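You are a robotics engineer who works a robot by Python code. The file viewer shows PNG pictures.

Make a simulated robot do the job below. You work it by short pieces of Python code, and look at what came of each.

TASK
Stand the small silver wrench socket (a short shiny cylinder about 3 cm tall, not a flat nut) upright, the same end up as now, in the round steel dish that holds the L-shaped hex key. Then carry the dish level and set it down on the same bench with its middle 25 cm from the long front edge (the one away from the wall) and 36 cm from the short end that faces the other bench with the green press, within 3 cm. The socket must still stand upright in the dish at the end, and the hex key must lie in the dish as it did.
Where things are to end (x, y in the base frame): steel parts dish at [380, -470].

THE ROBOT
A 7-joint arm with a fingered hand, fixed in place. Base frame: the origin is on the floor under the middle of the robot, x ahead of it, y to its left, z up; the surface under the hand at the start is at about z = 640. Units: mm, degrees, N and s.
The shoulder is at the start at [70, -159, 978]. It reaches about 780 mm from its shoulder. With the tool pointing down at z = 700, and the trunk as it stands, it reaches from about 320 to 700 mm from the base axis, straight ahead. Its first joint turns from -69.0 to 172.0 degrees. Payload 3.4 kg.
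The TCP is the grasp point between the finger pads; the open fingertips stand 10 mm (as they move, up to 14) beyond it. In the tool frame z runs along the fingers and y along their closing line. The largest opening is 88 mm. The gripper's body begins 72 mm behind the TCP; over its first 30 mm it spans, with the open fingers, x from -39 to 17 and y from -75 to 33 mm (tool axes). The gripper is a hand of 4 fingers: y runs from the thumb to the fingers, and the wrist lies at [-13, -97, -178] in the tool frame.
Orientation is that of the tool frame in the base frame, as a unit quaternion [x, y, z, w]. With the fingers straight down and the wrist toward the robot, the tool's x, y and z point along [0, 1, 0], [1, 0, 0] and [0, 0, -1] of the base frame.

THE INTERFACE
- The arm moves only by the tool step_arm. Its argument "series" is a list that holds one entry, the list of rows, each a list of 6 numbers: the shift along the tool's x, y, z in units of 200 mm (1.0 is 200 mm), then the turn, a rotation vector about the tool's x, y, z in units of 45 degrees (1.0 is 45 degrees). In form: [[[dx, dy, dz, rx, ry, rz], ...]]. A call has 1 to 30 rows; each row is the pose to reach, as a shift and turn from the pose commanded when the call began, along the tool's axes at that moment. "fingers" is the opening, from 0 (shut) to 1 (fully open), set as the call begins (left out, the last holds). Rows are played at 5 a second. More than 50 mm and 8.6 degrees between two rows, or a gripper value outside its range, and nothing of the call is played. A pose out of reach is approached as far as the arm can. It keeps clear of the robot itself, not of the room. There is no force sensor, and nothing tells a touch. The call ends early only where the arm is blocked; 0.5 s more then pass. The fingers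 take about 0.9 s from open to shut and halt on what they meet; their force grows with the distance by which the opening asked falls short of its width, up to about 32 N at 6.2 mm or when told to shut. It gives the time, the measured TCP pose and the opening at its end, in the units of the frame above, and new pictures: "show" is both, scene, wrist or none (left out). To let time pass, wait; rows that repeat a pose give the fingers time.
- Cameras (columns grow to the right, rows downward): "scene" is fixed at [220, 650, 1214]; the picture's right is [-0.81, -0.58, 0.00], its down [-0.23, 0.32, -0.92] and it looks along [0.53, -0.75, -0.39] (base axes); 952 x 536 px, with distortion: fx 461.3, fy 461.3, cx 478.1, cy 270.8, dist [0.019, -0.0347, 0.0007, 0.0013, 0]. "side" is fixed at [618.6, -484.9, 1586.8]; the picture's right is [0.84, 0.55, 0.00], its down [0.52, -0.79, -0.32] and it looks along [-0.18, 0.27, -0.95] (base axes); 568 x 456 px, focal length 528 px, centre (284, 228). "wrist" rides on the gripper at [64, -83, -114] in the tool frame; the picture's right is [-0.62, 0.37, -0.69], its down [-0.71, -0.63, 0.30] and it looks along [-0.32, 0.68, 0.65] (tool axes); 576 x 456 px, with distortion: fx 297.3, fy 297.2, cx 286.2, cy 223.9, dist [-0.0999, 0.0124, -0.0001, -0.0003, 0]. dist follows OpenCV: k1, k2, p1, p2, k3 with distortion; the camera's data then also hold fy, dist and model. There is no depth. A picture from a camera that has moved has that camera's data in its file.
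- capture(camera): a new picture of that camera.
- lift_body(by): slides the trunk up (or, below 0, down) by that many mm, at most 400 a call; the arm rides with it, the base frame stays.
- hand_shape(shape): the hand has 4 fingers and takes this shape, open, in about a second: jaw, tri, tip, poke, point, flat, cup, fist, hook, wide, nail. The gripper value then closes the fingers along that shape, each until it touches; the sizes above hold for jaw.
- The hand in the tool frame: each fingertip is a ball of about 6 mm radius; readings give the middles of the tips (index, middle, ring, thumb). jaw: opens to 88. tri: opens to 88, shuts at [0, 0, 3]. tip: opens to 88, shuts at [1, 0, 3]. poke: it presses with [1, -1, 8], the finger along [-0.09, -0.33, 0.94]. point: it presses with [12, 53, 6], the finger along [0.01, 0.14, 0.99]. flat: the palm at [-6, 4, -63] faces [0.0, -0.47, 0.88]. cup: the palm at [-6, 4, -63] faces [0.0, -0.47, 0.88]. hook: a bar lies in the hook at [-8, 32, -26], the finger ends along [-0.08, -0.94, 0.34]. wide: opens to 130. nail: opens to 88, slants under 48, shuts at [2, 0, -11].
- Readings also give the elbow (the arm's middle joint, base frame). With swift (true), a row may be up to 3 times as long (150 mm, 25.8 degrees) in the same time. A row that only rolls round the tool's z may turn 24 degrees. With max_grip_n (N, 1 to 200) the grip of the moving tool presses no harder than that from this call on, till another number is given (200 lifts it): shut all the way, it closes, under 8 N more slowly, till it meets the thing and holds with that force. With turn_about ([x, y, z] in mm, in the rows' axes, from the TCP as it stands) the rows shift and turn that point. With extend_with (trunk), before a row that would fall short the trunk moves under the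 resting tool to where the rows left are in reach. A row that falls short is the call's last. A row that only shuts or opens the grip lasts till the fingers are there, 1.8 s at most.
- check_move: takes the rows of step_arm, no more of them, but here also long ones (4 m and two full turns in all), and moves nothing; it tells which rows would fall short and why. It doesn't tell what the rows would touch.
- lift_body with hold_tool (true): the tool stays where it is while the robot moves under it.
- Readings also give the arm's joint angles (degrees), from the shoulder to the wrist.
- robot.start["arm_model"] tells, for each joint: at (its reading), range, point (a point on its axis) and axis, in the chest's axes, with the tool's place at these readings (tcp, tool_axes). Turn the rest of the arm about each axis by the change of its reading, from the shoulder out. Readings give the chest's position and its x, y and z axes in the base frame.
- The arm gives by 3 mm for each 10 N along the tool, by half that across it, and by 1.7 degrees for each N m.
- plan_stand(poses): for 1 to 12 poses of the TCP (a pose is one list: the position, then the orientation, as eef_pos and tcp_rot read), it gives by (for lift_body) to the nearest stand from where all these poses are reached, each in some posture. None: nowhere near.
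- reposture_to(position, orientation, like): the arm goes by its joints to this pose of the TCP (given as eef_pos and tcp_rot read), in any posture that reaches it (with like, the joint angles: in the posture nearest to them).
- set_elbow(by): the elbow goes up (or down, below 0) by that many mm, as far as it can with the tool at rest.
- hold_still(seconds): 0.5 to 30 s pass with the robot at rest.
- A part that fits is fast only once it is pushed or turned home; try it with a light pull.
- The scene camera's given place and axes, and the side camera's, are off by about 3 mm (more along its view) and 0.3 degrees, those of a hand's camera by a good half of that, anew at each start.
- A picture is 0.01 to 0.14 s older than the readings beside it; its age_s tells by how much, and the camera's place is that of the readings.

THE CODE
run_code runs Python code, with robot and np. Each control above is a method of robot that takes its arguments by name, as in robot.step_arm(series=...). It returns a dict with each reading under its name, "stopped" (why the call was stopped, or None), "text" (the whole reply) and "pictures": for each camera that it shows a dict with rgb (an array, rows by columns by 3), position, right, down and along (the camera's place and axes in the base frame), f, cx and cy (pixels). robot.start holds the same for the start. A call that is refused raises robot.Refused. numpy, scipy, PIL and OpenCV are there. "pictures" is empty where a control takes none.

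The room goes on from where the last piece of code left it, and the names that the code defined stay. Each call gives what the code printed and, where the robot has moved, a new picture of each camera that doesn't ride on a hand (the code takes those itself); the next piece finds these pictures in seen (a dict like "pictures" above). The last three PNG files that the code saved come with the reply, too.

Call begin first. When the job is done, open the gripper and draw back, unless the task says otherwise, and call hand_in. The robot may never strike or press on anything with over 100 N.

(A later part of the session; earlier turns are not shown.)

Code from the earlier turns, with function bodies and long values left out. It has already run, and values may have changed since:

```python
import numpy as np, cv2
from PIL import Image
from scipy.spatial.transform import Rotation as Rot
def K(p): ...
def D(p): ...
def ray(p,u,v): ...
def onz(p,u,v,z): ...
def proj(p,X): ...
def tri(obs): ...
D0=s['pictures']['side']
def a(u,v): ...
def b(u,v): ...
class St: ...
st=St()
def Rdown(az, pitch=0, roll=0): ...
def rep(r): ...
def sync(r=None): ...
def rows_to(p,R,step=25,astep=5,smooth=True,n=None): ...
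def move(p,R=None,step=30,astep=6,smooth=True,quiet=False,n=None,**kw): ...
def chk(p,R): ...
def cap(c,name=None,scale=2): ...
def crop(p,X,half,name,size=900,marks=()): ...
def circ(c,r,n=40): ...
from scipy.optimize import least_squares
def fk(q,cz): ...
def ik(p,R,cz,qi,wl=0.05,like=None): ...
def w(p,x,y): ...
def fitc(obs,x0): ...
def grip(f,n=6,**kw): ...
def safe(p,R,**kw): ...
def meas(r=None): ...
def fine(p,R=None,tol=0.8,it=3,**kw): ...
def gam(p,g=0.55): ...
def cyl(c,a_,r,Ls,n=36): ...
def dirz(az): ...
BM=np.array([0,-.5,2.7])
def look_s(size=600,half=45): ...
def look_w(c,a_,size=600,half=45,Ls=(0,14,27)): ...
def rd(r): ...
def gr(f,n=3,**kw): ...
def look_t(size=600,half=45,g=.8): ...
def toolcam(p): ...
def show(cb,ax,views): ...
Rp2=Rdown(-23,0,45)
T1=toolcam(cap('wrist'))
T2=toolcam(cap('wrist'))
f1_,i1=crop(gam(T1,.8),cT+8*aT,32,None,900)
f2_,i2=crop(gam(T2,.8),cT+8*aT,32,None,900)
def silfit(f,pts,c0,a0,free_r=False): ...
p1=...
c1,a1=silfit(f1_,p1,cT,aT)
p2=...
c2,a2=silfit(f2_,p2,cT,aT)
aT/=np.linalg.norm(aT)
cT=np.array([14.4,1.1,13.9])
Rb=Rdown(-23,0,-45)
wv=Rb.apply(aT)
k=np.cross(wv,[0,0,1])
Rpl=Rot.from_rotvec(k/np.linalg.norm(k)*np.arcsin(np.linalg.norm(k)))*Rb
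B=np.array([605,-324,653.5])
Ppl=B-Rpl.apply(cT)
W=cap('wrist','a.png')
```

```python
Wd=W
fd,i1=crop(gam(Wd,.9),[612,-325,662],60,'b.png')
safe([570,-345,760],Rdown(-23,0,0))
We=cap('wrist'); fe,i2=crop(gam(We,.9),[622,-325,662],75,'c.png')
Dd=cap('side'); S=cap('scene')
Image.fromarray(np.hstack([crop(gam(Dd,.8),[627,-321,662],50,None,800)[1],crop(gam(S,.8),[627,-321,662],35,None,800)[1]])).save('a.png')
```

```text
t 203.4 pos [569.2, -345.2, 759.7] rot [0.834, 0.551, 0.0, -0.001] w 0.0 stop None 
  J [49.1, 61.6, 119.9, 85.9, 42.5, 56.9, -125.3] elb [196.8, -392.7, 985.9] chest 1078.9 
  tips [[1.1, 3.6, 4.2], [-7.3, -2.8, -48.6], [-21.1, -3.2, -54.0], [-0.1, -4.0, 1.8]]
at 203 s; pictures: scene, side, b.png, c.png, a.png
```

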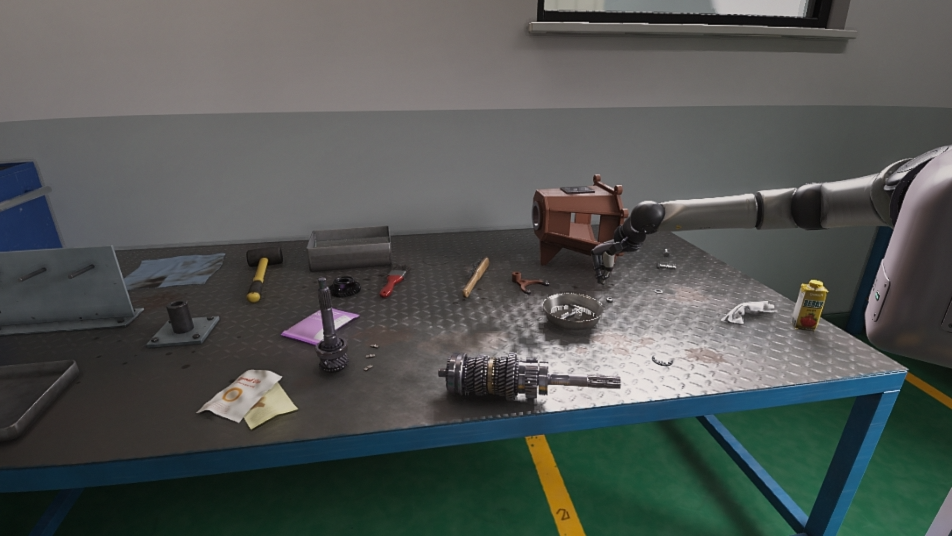

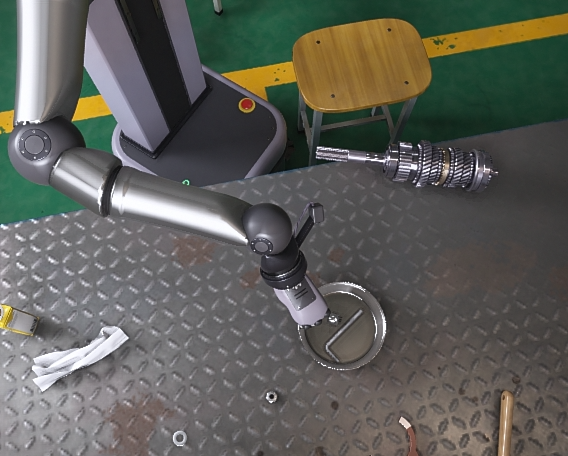

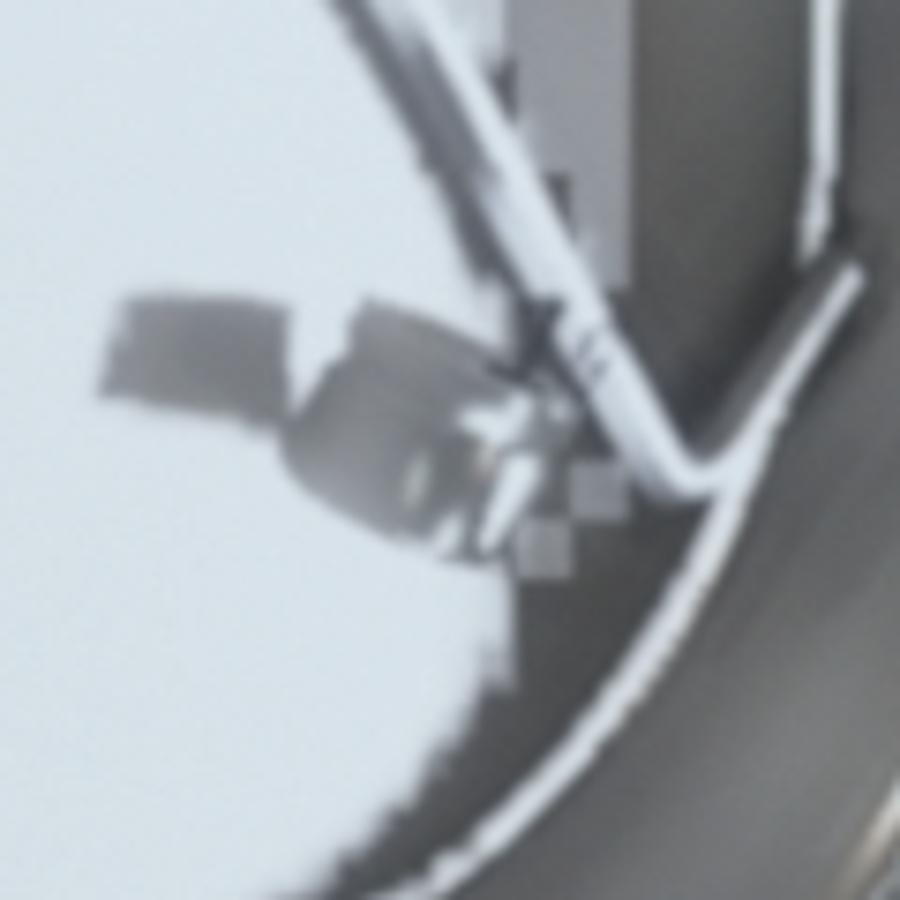

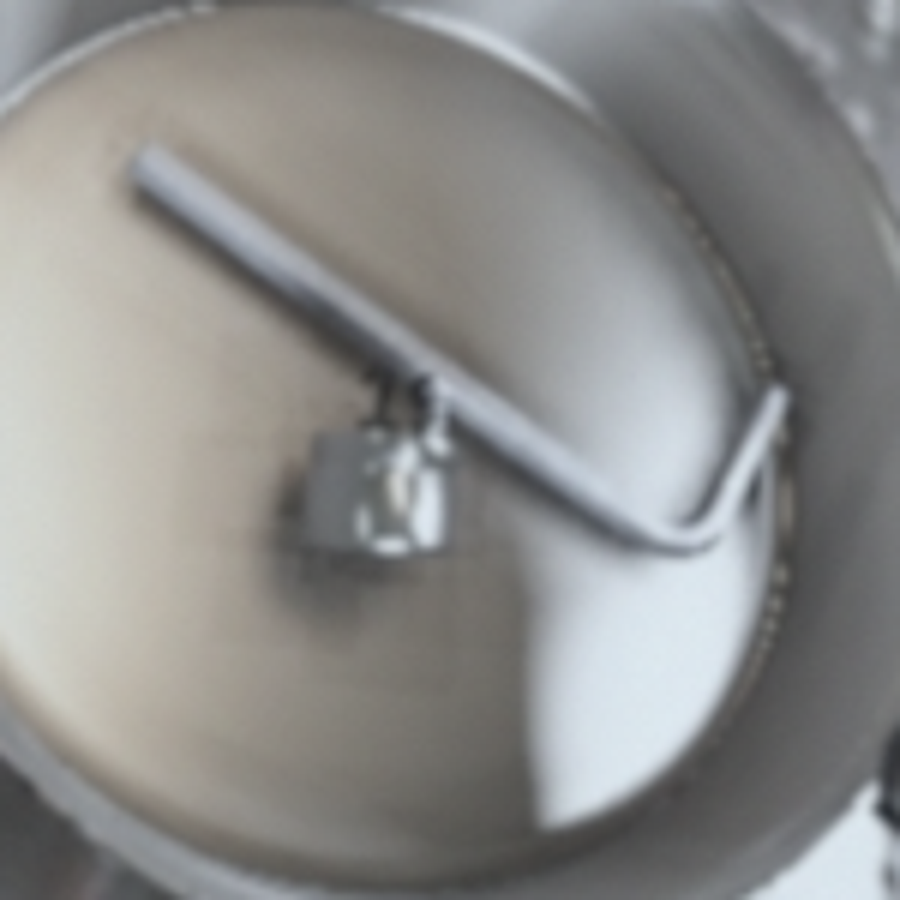

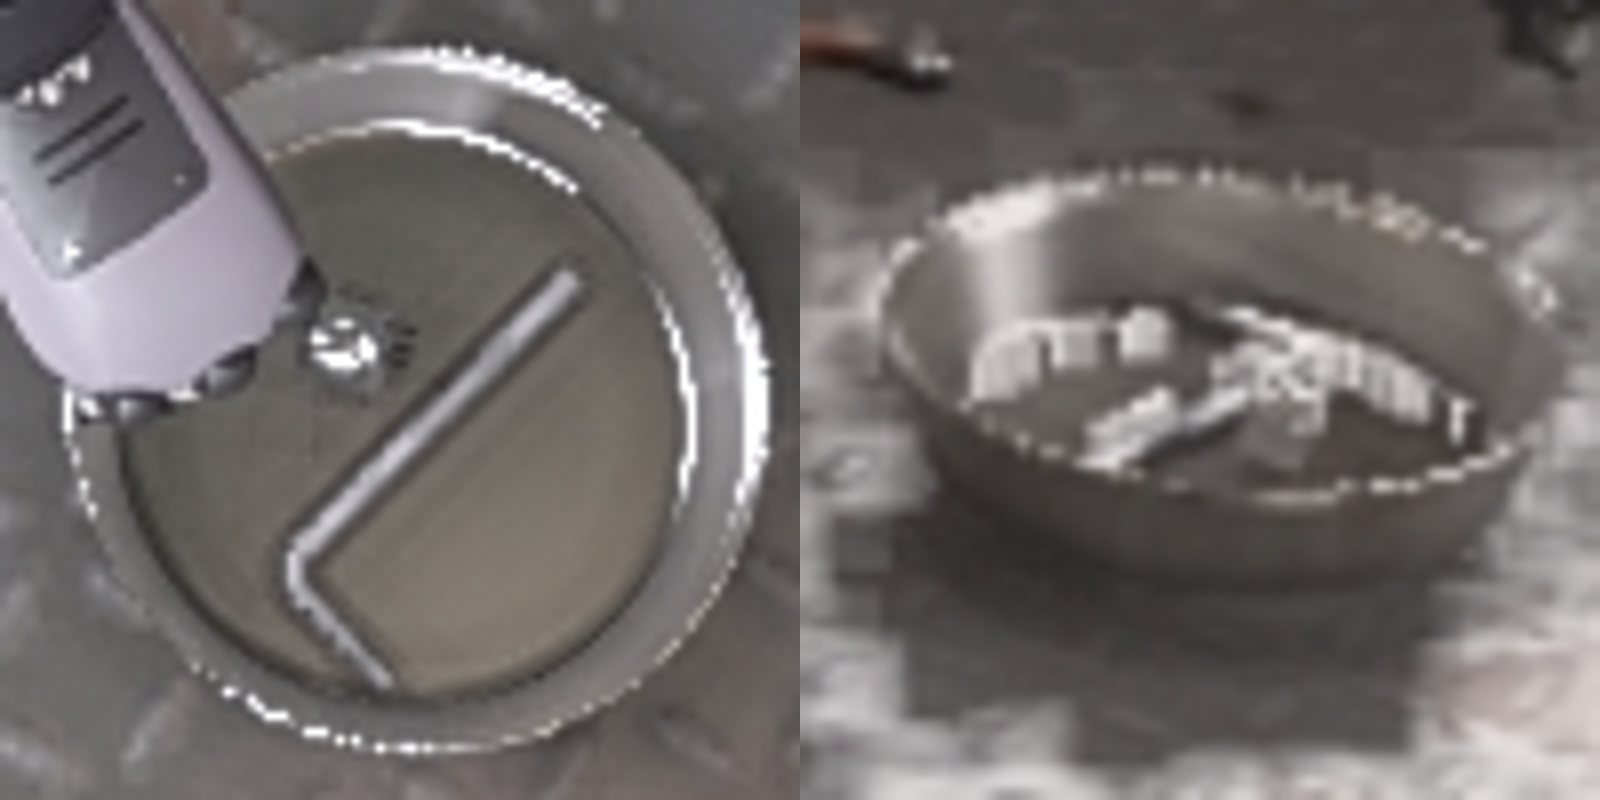

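```python
gr(.4,3,max_grip_n=3)
SP=np.array([610,-316,664.])
V=[(We,crop(gam(We,.9),SP,36,None,720))]
for p,R in (([610,-335,715],Rdown(-55)),([590,-345,712],Rdown(-15,0,20))):
    r=safe(p,R,quiet=True)
    if r is None: continue
    print(r['joint angles'],r['elbow'])
    W=cap('wrist'); V.append((W,crop(gam(W,.9),SP,36,None,720)))
ims=[v[1][1] for v in V]
dif=dict(Dd,rgb=np.clip(128+2*(Dd['rgb'].astype(int)-D0['rgb']),0,255).astype(np.uint8))
ims.append(crop(dif,[627,-321,662],50,None,720)[1])
while len(ims)<4: ims.append(ims[-1]*0)
Image.fromarray(np.vstack([np.hstack(ims[:2]),np.hstack(ims[2:])])).save('a.png')
```

```text
t 204.9 w 34.3 idx [-0.1 23.6  4.6] th [  0.  -24.6   1.1] gap 36.2 curl -38.6 -46.8 pos [569.2, -345.4, 759.7]
[53.3, 40.2, 119.1, 62.1, 27.1, 71.5, -98.6] [262.2, -322.2, 957.7]
[44.7, 58.1, 120.6, 66.5, 78.6, 31.4, -157.3] [199.7, -383.4, 971.0]
at 210 s; pictures: scene, side, a.png
```

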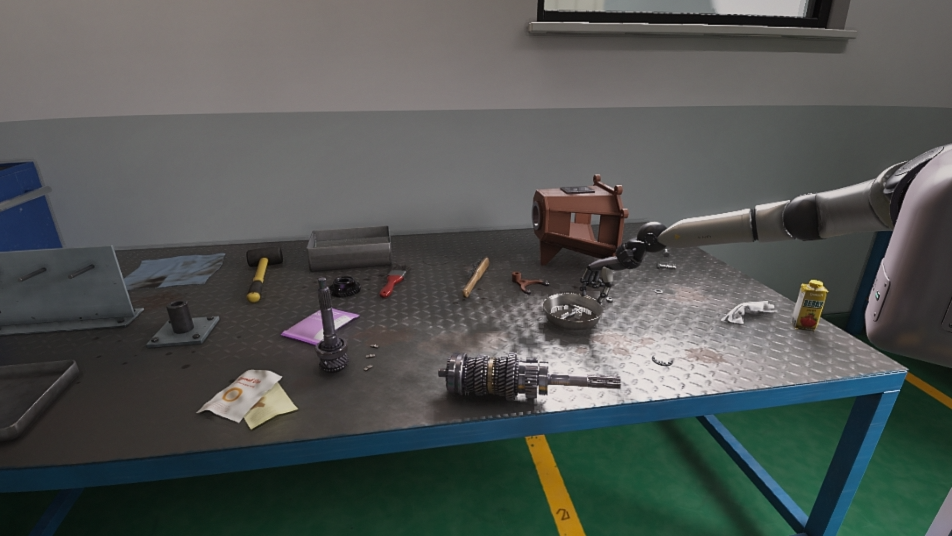

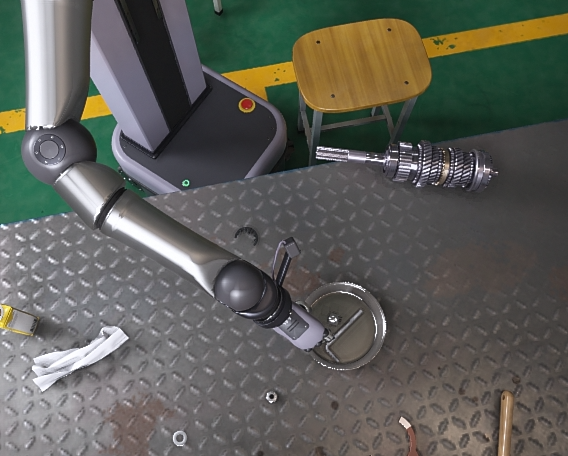

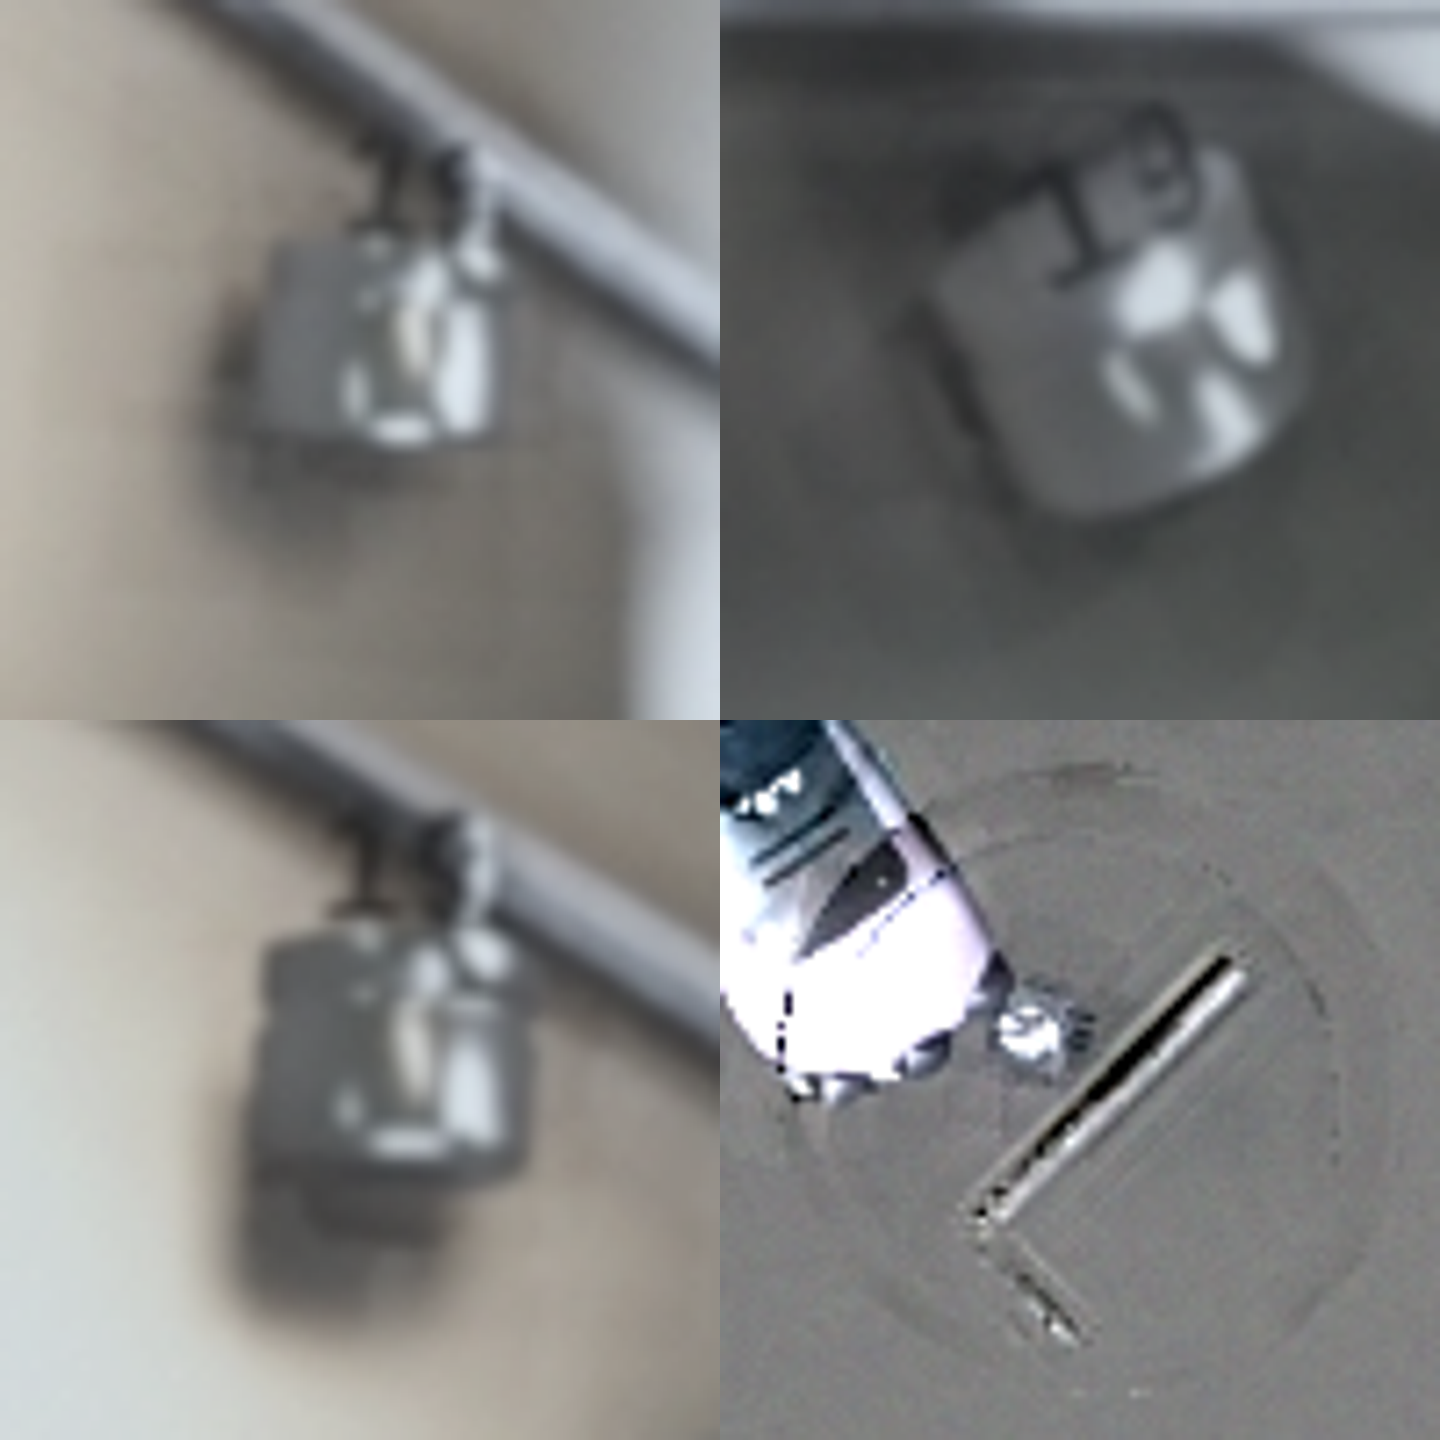

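```python
def sph(az,el): return np.array([np.cos(np.radians(az))*np.cos(np.radians(el)),np.sin(np.radians(az))*np.cos(np.radians(el)),np.sin(np.radians(el))])
def multifit(views,x0,r=8.8,L=13.0):
    O=[(f(0,0)[0],np.array([f(*p)[1:] for p in pts])) for f,pts in views]; n=len(O)
    def res(x):
        out=[]
        for i,(cam,obs) in enumerate(O):
            pp=proj(cam,np.vstack(cyl(x[:3],sph(x[3],x[4]),r,(0.3,L),90)))+x[5+2*i:7+2*i]
            h=cv2.convexHull((pp*100).astype(np.float32))
            out+= [cv2.pointPolygonTest(h,(float(o[0]*100),float(o[1]*100)),True)/100 for o in obs]
        return np.r_[out,x[5:]*0.2]
    N=5+2*n
    o=least_squares(res,np.r_[x0,np.zeros(2*n)],jac=lambda x:np.array([(res(x+e*.05)-res(x-e*.05))/.1 for e in np.eye(N)]).T)
    print(o.x,'rms %.2f'%o.fun.std()); return o.x
q0_=[(275,243),(262,330),(255,425),(330,440),(400,447),(500,437),(510,350),(505,262),(350,238)]
q1_=[(x-720,y) for x,y in [(1220,148),(1270,250),(1312,370),(1270,450),(1180,495),(1080,520),(1030,490),(975,385),(928,290),(950,250),(1050,190)]]
q2_=[(x,y-720) for x,y in [(268,950),(255,1050),(245,1140),(330,1175),(440,1188),(522,1170),(535,1070),(528,960),(460,930),(340,918)]]
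vs=[(V[0][1][0],q0_),(V[1][1][0],q1_),(V[2][1][0],q2_)]
for el in (0,30): x=multifit(vs,[603,-320,662,28,el])
cb=x[:3]; ax=sph(x[3],x[4])
print('1 top',tri([vs[0][0](385,160),vs[1][0](1045-720,182),vs[2][0](365,835-720)]),'1 foot',tri([vs[0][0](378,225),vs[1][0](1088-720,272),vs[2][0](368,908-720)]))
ims=[crop(gam(v[0],.9),SP,36,None,600,marks=cyl(cb,ax,8.8,(0,13)))[1] for v in V]
Image.fromarray(np.hstack(ims)).save('a.png')
crop(gam(Wd,.9),SP,45,'b.png',marks=cyl(cb,ax,8.8,(0,13)));
```

```text
[ 603.  -316.3  671.7   15.9   14.2   -1.3    1.8   -1.6   -3.2    2.6    3.7] rms 0.46
[ 605.  -318.4  665.6   24.7   33.3   -1.    -0.3   -0.    -2.     1.3    0.6] rms 0.90
1 top (array([ 620.2, -309.8,  675.7]), [np.float64(0.7), np.float64(0.5), np.float64(0.3)]) 1 foot (array([ 615.1, -311.1,  675.7]), [np.float64(1.0), np.float64(0.3), np.float64(0.8)])
at 210 s; pictures: a.png, b.png
```

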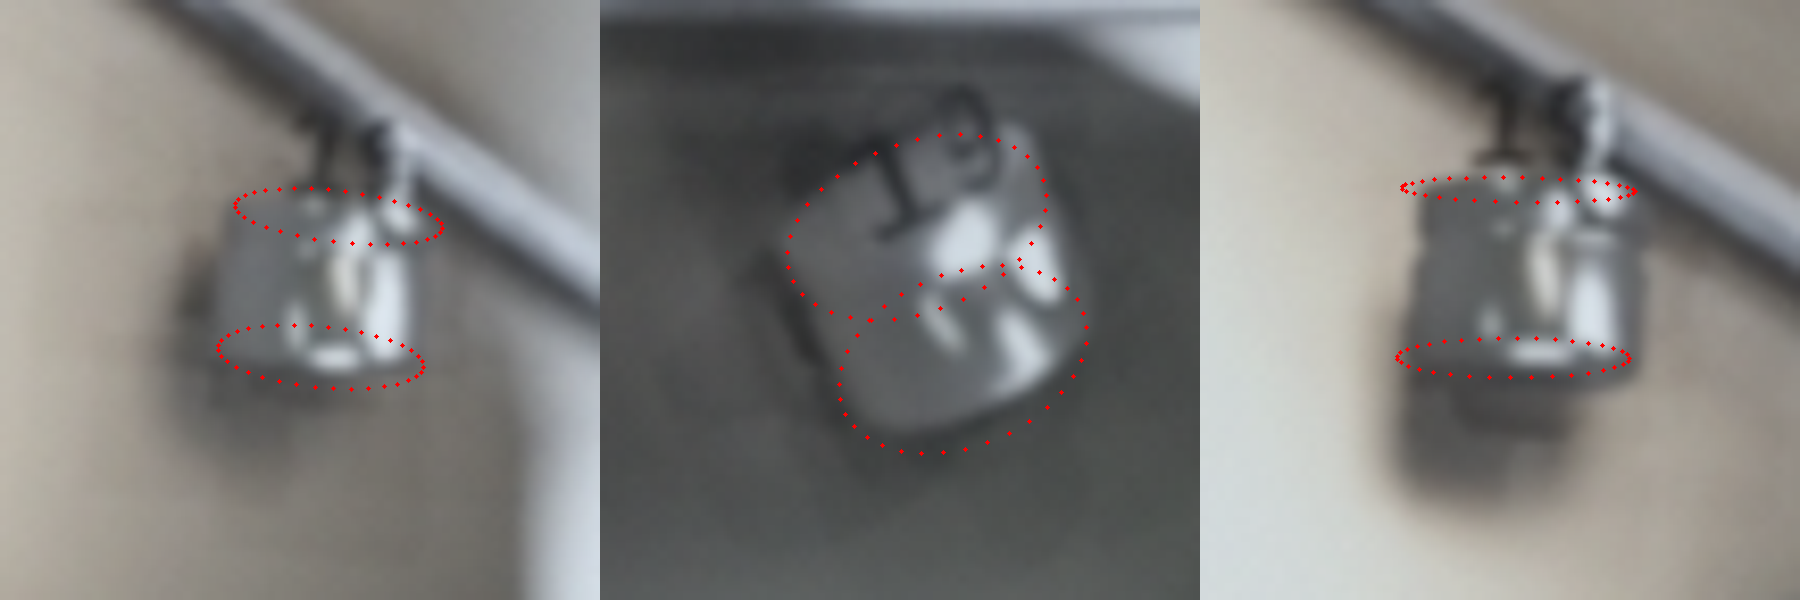

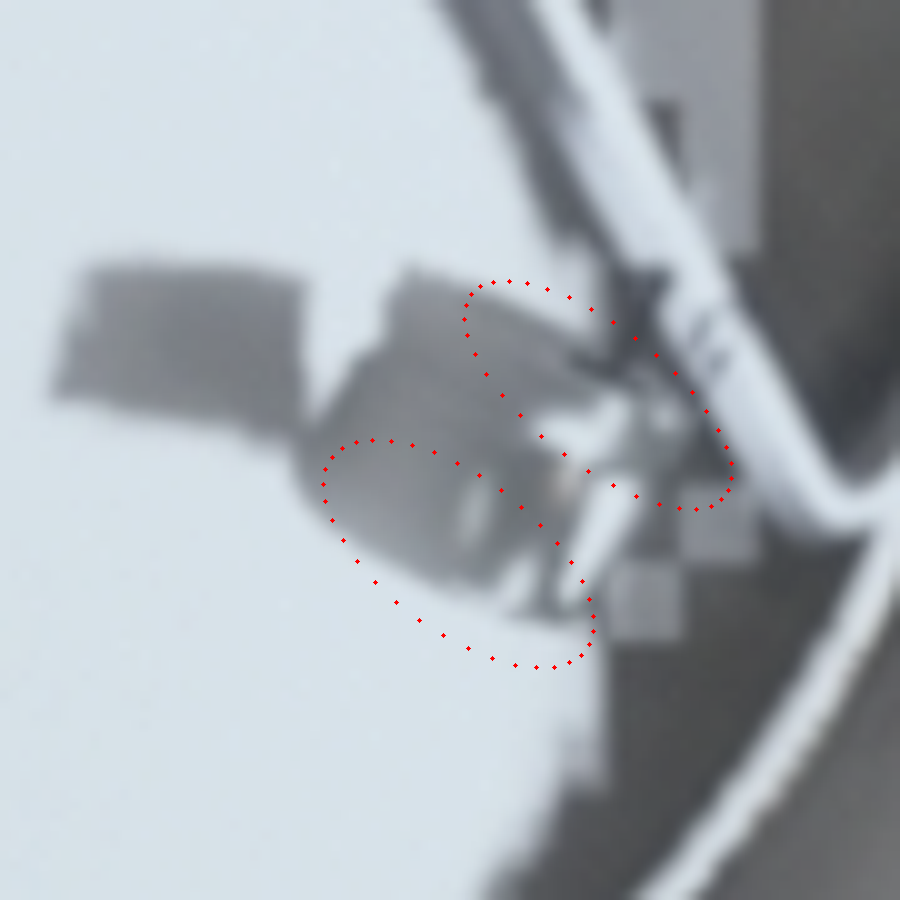

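```python
V2=[]
for p,R in (([590,-340,712],Rdown(-15,0,-20)),([600,-345,715],Rdown(-23,0,-45)),([590,-300,712],Rdown(-23,0,-45))):
    r=safe(p,R,quiet=True)
    if r is None: continue
    print(r['joint angles'],r['elbow'])
    W=cap('wrist'); V2.append((W,crop(gam(W,.9),SP+[0,0,3],40,None,720)))
ims=[v[1][1] for v in V2]
while len(ims)<4: ims.append(crop(gam(cap('scene'),.8),SP,15,None,720)[1])
Image.fromarray(np.vstack([np.hstack(ims[:2]),np.hstack(ims[2:])])).save('a.png')
```

```text
[54.5, 49.0, 108.2, 73.4, 28.2, 60.8, -131.4] [236.3, -354.7, 971.6]
[61.1, 30.1, 98.1, 51.0, 16.7, 77.1, -132.5] [296.6, -273.3, 963.0]
[59.9, 28.2, 98.6, 56.8, 15.2, 84.0, -129.6] [297.3, -267.5, 952.7]
at 216 s; pictures: scene, side, a.png
```

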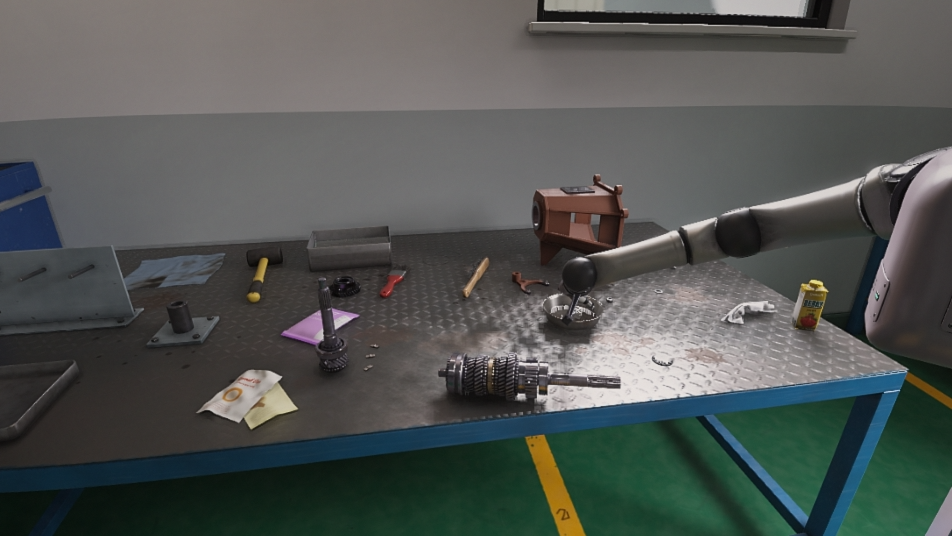

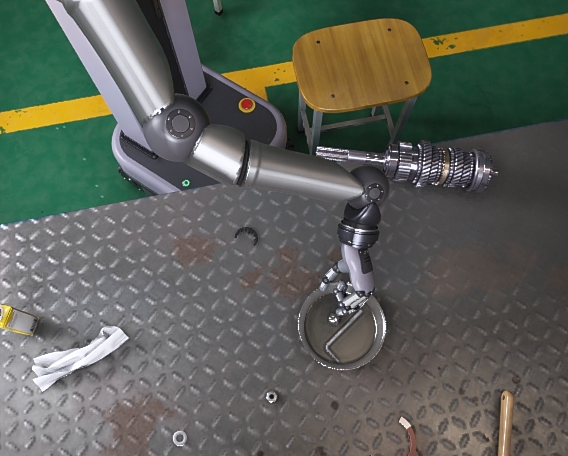

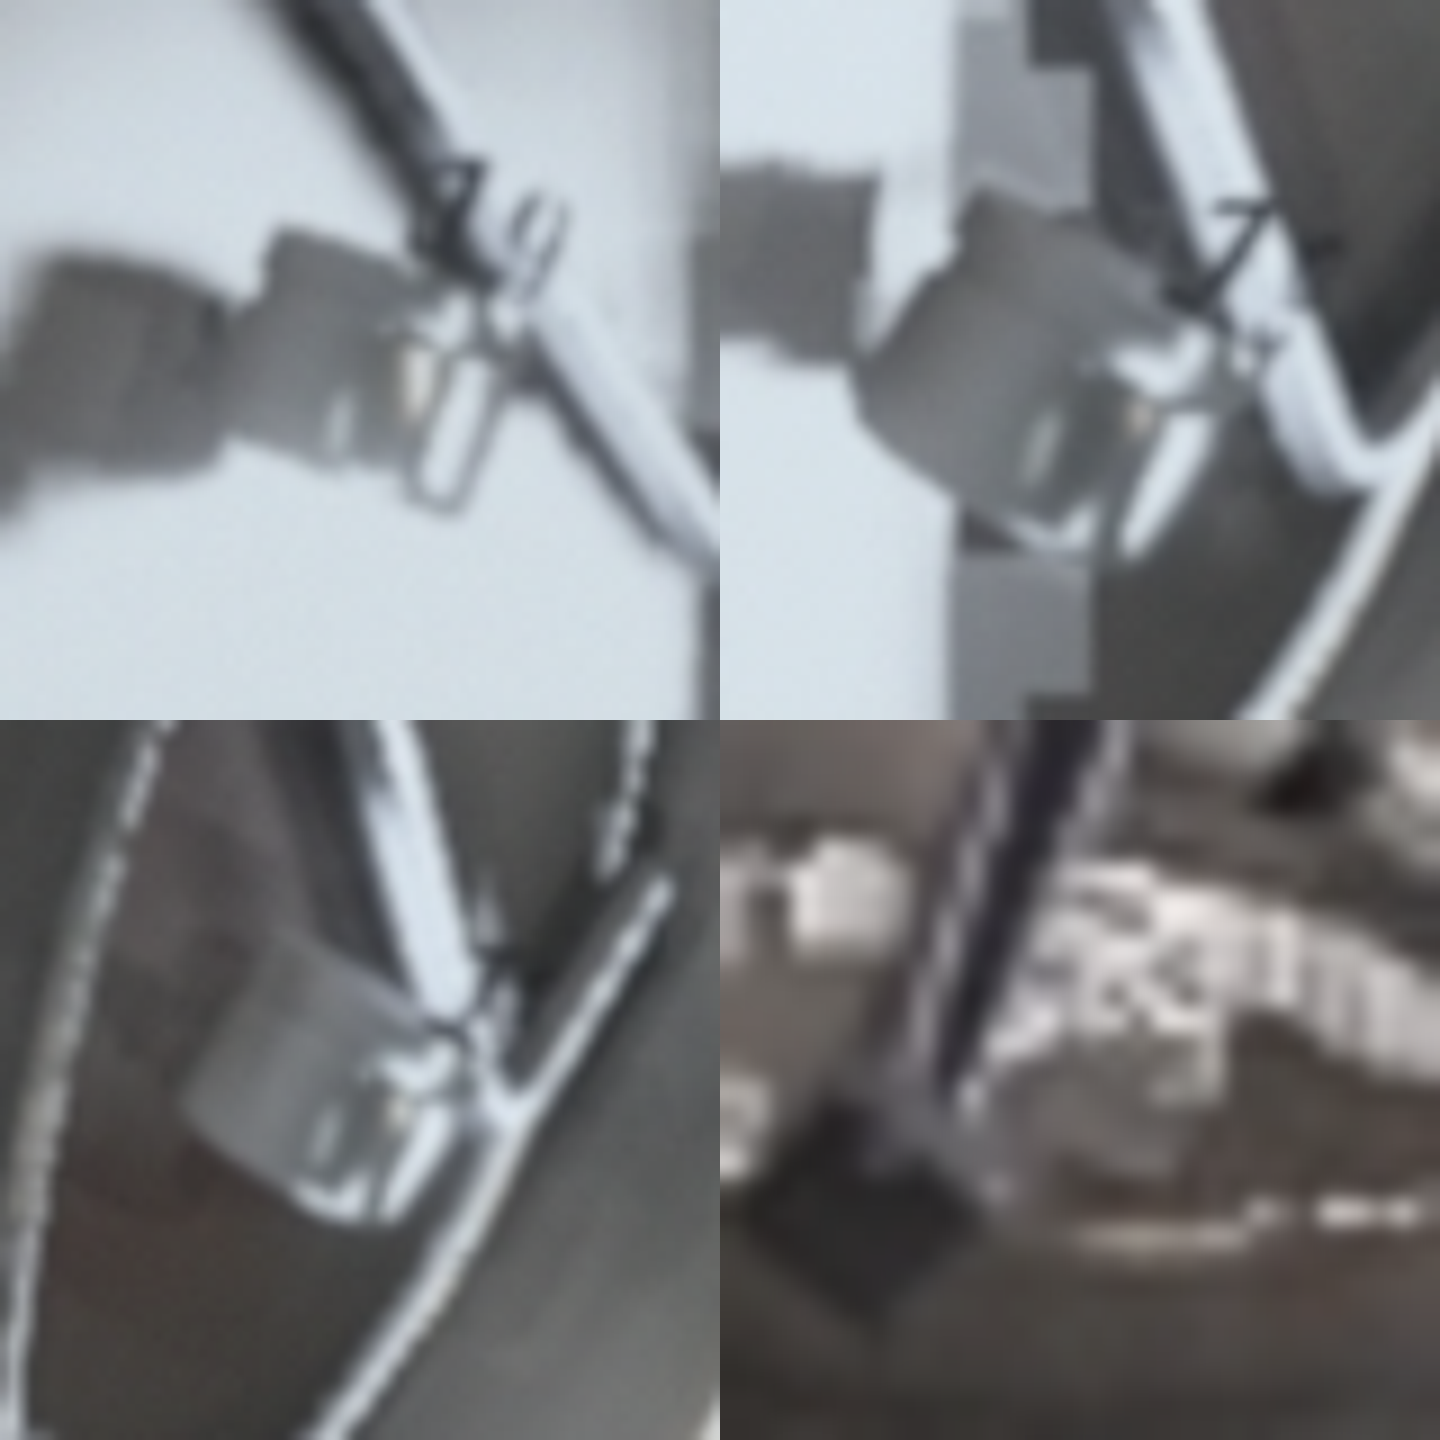

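```python
r0=[(283,228),(262,285),(232,350),(215,410),(260,445),(340,470),(455,517),(490,430),(520,340),(350,245),(410,272)]
r1=[(x-720,y) for x,y in [(985,185),(958,225),(900,305),(852,378),(880,440),(950,500),(1040,548),(1125,560),(1175,500),(1250,390),(1060,215),(1140,275)]]
r2=[(x,y-720) for x,y in [(280,930),(230,1010),(182,1100),(230,1160),(300,1202),(385,1222),(430,1170),(340,958),(400,990)]]
vs2=vs+[(V2[0][1][0],r0),(V2[1][1][0],r1),(V2[2][1][0],r2)]
for x0 in ([605,-318,664,18,15],[604,-317,666,22,25]): x=multifit(vs2,x0,r=8.9,L=13.3)
cb=x[:3]; ax=sph(x[3],x[4])
print('1 top',tri([vs[0][0](385,160),vs[1][0](1045-720,182),vs[2][0](365,835-720),V2[0][1][0](475,165),V2[1][1][0](1268-720,208)]),'1 foot',tri([vs[0][0](378,225),vs[1][0](1088-720,272),vs[2][0](368,908-720),V2[1][1][0](1198-720,305)]))
ims=[crop(gam(v[0],.9),SP+[0,0,3],40,None,600,marks=cyl(cb,ax,8.9,(0,13.3)))[1] for v in V+V2]
Image.fromarray(np.vstack([np.hstack(ims[:3]),np.hstack(ims[3:])])).save('a.png')
```

```text
[ 603.8 -318.8  665.1   17.4   15.1   -0.8   -0.7    0.7   -2.1    1.2   -0.7   -0.2    0.6   -3.3    0.5   -3.6   -1.1] rms 0.59
[ 604.  -319.1  664.7   17.2   17.1   -1.2   -0.8    0.4   -1.6    0.7   -0.8   -0.4    0.2   -3.8    0.7   -4.    -0.9] rms 0.59
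1 top (array([ 619.9, -309.7,  676.3]), [np.float64(0.8), np.float64(0.5), np.float64(0.3), np.float64(0.3), np.float64(0.5)]) 1 foot (array([ 614.9, -311.3,  675. ]), [np.float64(1.1), np.float64(0.4), np.float64(1.0), np.float64(1.3)])
at 216 s; pictures: a.png
```

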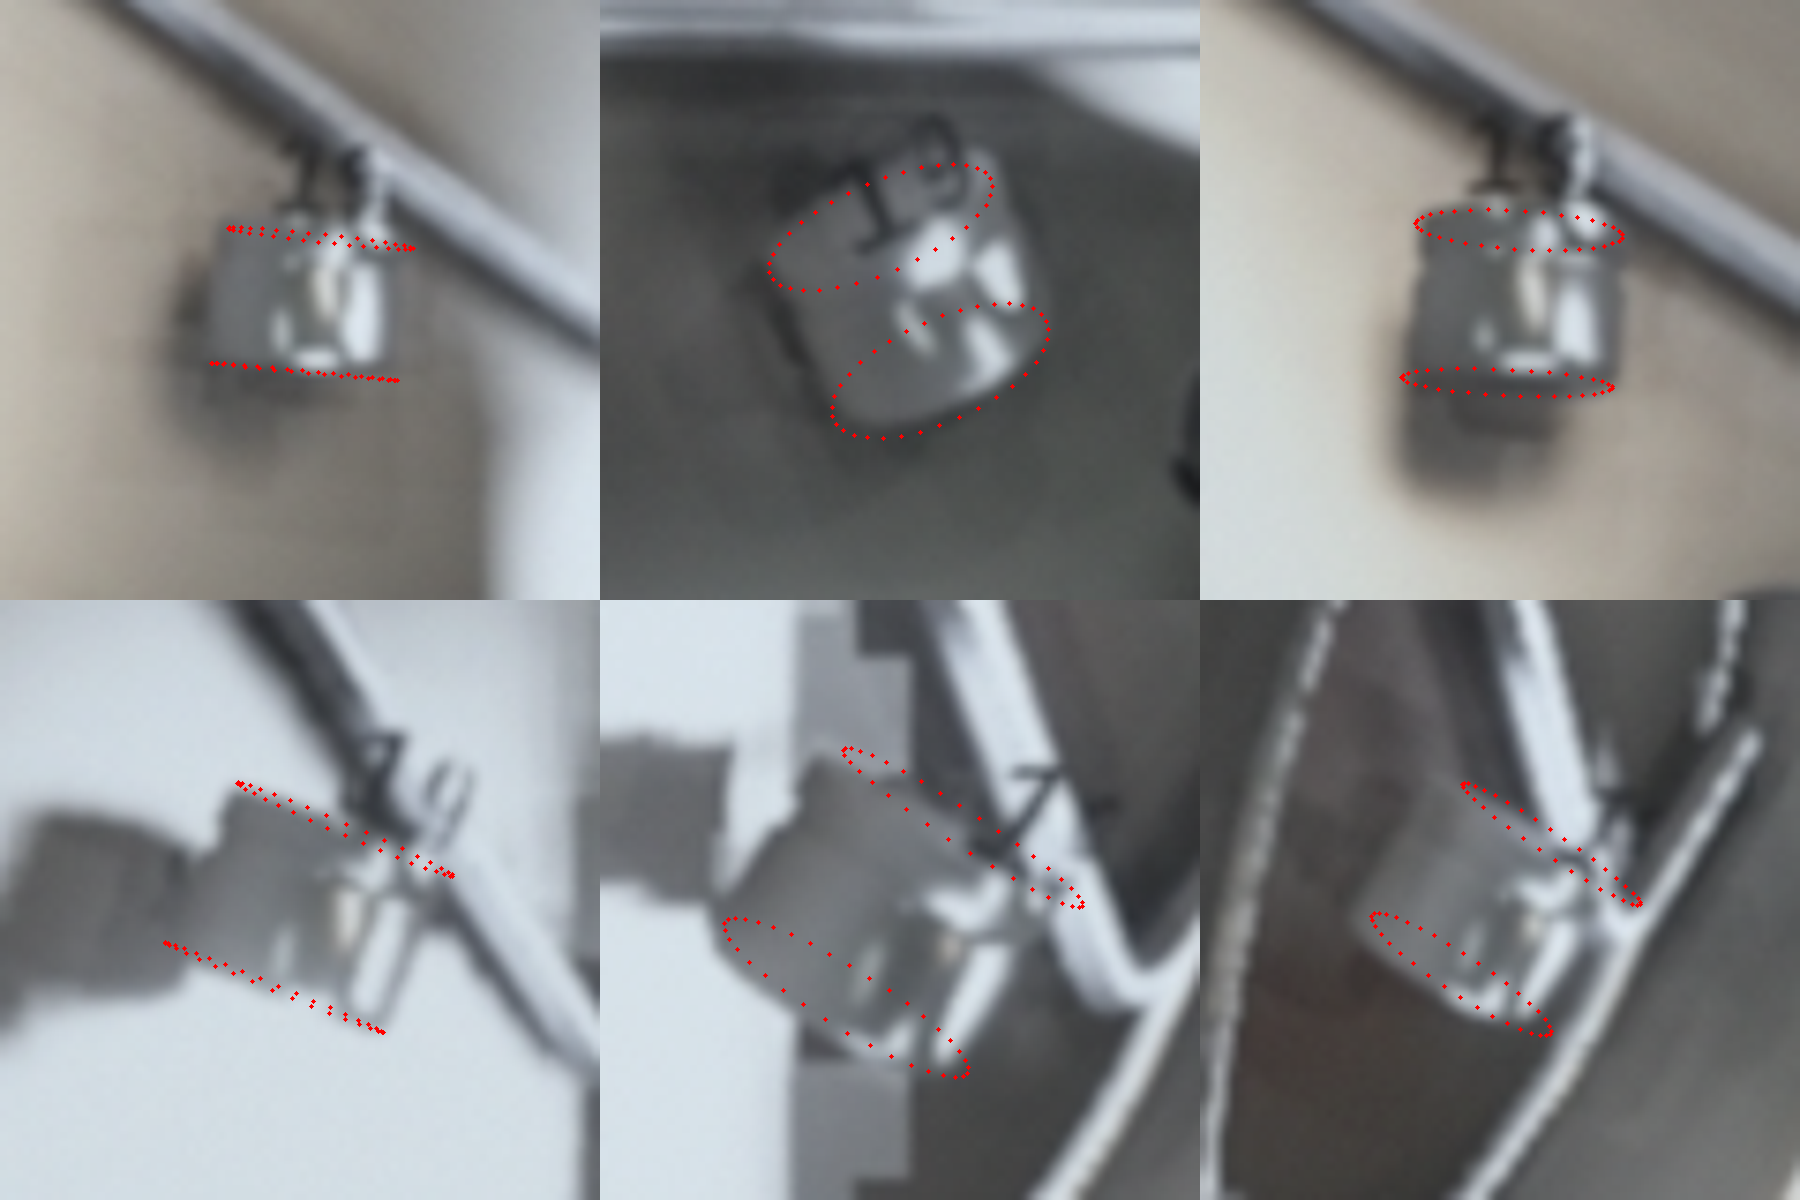

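```python
DC=np.array([626.5,-321.]); ZF=654.5; ZR=683.
KEY=[np.array([644.,-278.3,657.5]),np.array([625.,-364.4,657.5]),np.array([653.6,-373.5,657.5])]
def handpts(h,shape='tip'):
    d=h-21.5
    ch=[[([0.5,h,3],6.5),([2,29+d*.85,-7],6.5),([5,34.5+d*.55,-27],7),([10,24,-66],9)],
        [([0,-h,2],6.5),([1,-31.5-d*.9,-12],7.5),([3,-37.5-d*.55,-42],10),([4,-35-d*.3,-58],13.5),([5,-32,-84],11)],
        [([-10,24,-66],9),([-9,28,-25],7),([-8,1,-25],6.5),([-7,-3,-39],6)],
        [([-30,22,-64],9),([-24,19,-28],7),([-22,-3,-31],6.5),([-21,-6,-47],6)],
        [([-28,20,-68],11),([-25,-60,-108],14)],[([6,20,-68],11),([3,-60,-108],14)],
        [([-13,-70,-125],40),([-13,-97,-178],45)],[([64,-83,-114],20),([64,-95,-126],20)]]
    out=[]
    for c in ch:
        for (p,r),(q,r2) in zip(c[:-1],c[1:]):
            for t in np.linspace(0,1,7): out.append(np.r_[np.array(p)*(1-t)+np.array(q)*t,r*(1-t)+r2*t])
    return np.array(out)
def segd(X,a_,b_):
    t=np.clip((X-a_)@(b_-a_)/((b_-a_)@(b_-a_)),0,1); return np.linalg.norm(X-a_-t[:,None]*(b_-a_),axis=1)
def clear(P,R,h):
    H_=handpts(h); X=P+R.apply(H_[:,:3]); r=H_[:,3]
    rz=np.c_[np.linalg.norm(X[:,:2]-DC,axis=1),X[:,2]]
    wall=segd(rz,np.array([63,ZF]),np.array([75.,ZR]))-r; fl=segd(rz,np.array([0,ZF]),np.array([63.,ZF]))-r
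    key=np.minimum(segd(X,KEY[0],KEY[1]),segd(X,KEY[1],KEY[2]))-r-3.3
    return 'wall %.1f (%s) floor %.1f key %.1f table %.1f'%(wall.min(),H_[wall.argmin(),:3].round(),fl.min(),key.min(),(X[:,2]-r).min()-641)
cb=np.array([603.5,-318.3,663.4]); ax=sph(17,15); GA=cb+18.5*ax; print(GA)
qn=np.array(st.last['joint angles']); cz=st.last['chest position'][2]
for nm,G,R in (('A',GA,Rdown(-73)),('A-10',GA,Rdown(-73,0,-10)),('A end',[602,-315,665],Rdown(-23,0,15)),('B',[602,-315,665],Rdown(-23,0,-45)),('B',[603,-325,665],Rdown(-15,0,-45)),('B',[600,-325,665],Rdown(-15,0,-40)),
    ('C',[607,-305,674],Rdown(-23,0,45)),('C',[606,-300,674],Rdown(-23,0,50)),('C',[606,-305,674],Rdown(-40,0,50)),('C',[606,-305,674],Rdown(-10,0,50))):
    P=np.array(G)-R.apply(BM); q,e,m,el=ik(P,R,1040,qn,like=qn)
    print(nm,G,clear(P,R,22),q,'err %.1f marg %.0f'%(e,m))
```

```text
[ 620.6 -313.1  668.2]
A [ 620.6 -313.1  668.2] wall 24.0 ([  1. -32. -12.]) floor 6.9 key 1.3 table 20.4 [ 58.3  27.6 119.   45.3  23.7  79.3 -86.5] err 0.0 marg 28
A-10 [ 620.6 -313.1  668.2] wall 23.9 ([  1. -32. -12.]) floor 6.8 key 1.2 table 20.3 [ 68.   11.2 113.3  11.7  27.4  73.3 -98.7] err 1.2 marg 10
A end [602, -315, 665] wall 7.9 ([  1. -32. -12.]) floor 3.8 key 3.3 table 17.3 [  46.5   54.1  118.5   71.    51.6   37.7 -127.9] err 0.0 marg 28
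B [602, -315, 665] wall 2.2 ([  3. -37. -37.]) floor 3.4 key 2.1 table 16.9 [  60.4   25.4   98.6   48.2   15.3   78.5 -131.4] err 0.0 marg 37
B [603, -325, 665] wall 6.2 ([  3. -38. -42.]) floor 3.4 key 0.3 table 16.9 [  59.5   32.1   97.3   57.4   14.1   74.3 -133.5] err 0.0 marg 38
B [600, -325, 665] wall 6.2 ([  2. -36. -32.]) floor 3.4 key 2.3 table 16.9 [  58.8   35.6   99.3   61.9   16.4   72.6 -132.5] err 0.0 marg 39
C [607, -305, 674] wall 10.9 ([  2. -34. -22.]) floor 13.1 key 8.7 table 26.6 [  28.9   48.   147.    60.7   97.9   29.1 -172. ] err 0.0 marg 0
C [606, -300, 674] wall 8.0 ([  2. -34. -22.]) floor 13.2 key 9.8 table 26.7 [ 66.4  56.1  71.9  58.7  28.1 -18.9 -58. ] err 0.0 marg 57
C [606, -305, 674] wall 2.5 ([-30.  22. -64.]) floor 13.2 key 10.3 table 26.7 [ 27.1  55.2 134.2  73.6  43.9  11.6 -96. ] err 0.0 marg 13
C [606, -305, 674] wall 9.9 ([-28.   7. -75.]) floor 13.2 key 9.1 table 26.7 [  31.1   48.4  147.    61.    97.5   36.8 -172. ] err 16.6 marg 0
at 216 s; pictures: none, as the robot has not moved
```

```python
RA=Rdown(-73); PA=GA-RA.apply(BM)
safe([600,-315,725],Rdown(-40,0,-15),quiet=True)
gr(.36,2,max_grip_n=3)
safe(PA+[0,0,35],RA); ims=[look_w(cb,ax,800,50,(0,13,27))]
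rd(move(PA+[0,0,8],RA,step=8,quiet=True)); ims.append(look_w(cb,ax,800,50,(0,13,27)))
Image.fromarray(np.hstack(ims)).save('a.png'); print(PA)
```

```text
t 218.6 w 32.6 idx [-0.1 20.7  2.8] th [  0.5 -22.1   2.2] gap 30.8 curl -39.8 -45.7 pos [600.8, -314.9, 723.5]
t 221.1 pos [621.2, -312.6, 704.9] rot [0.989, 0.148, -0.001, -0.002] w 33.0 stop None 
  J [58.6, 27.6, 117.3, 45.1, 25.0, 78.7, -85.8] elb [299.4, -266.2, 955.7] chest 1080.8 
  tips [[-0.1, 20.7, 2.8], [-8.2, -3.3, -39.2], [-21.3, -6.2, -45.7], [0.5, -22.1, 2.2]]
t 222.7 w 33.0 idx [-0.1 20.7  2.8] th [  0.5 -22.1   2.2] gap 30.8 curl -39.2 -45.7 pos [620.4, -313.4, 679.3]
[ 620.7 -313.6  670.9]
at 223 s; pictures: scene, side, a.png
```

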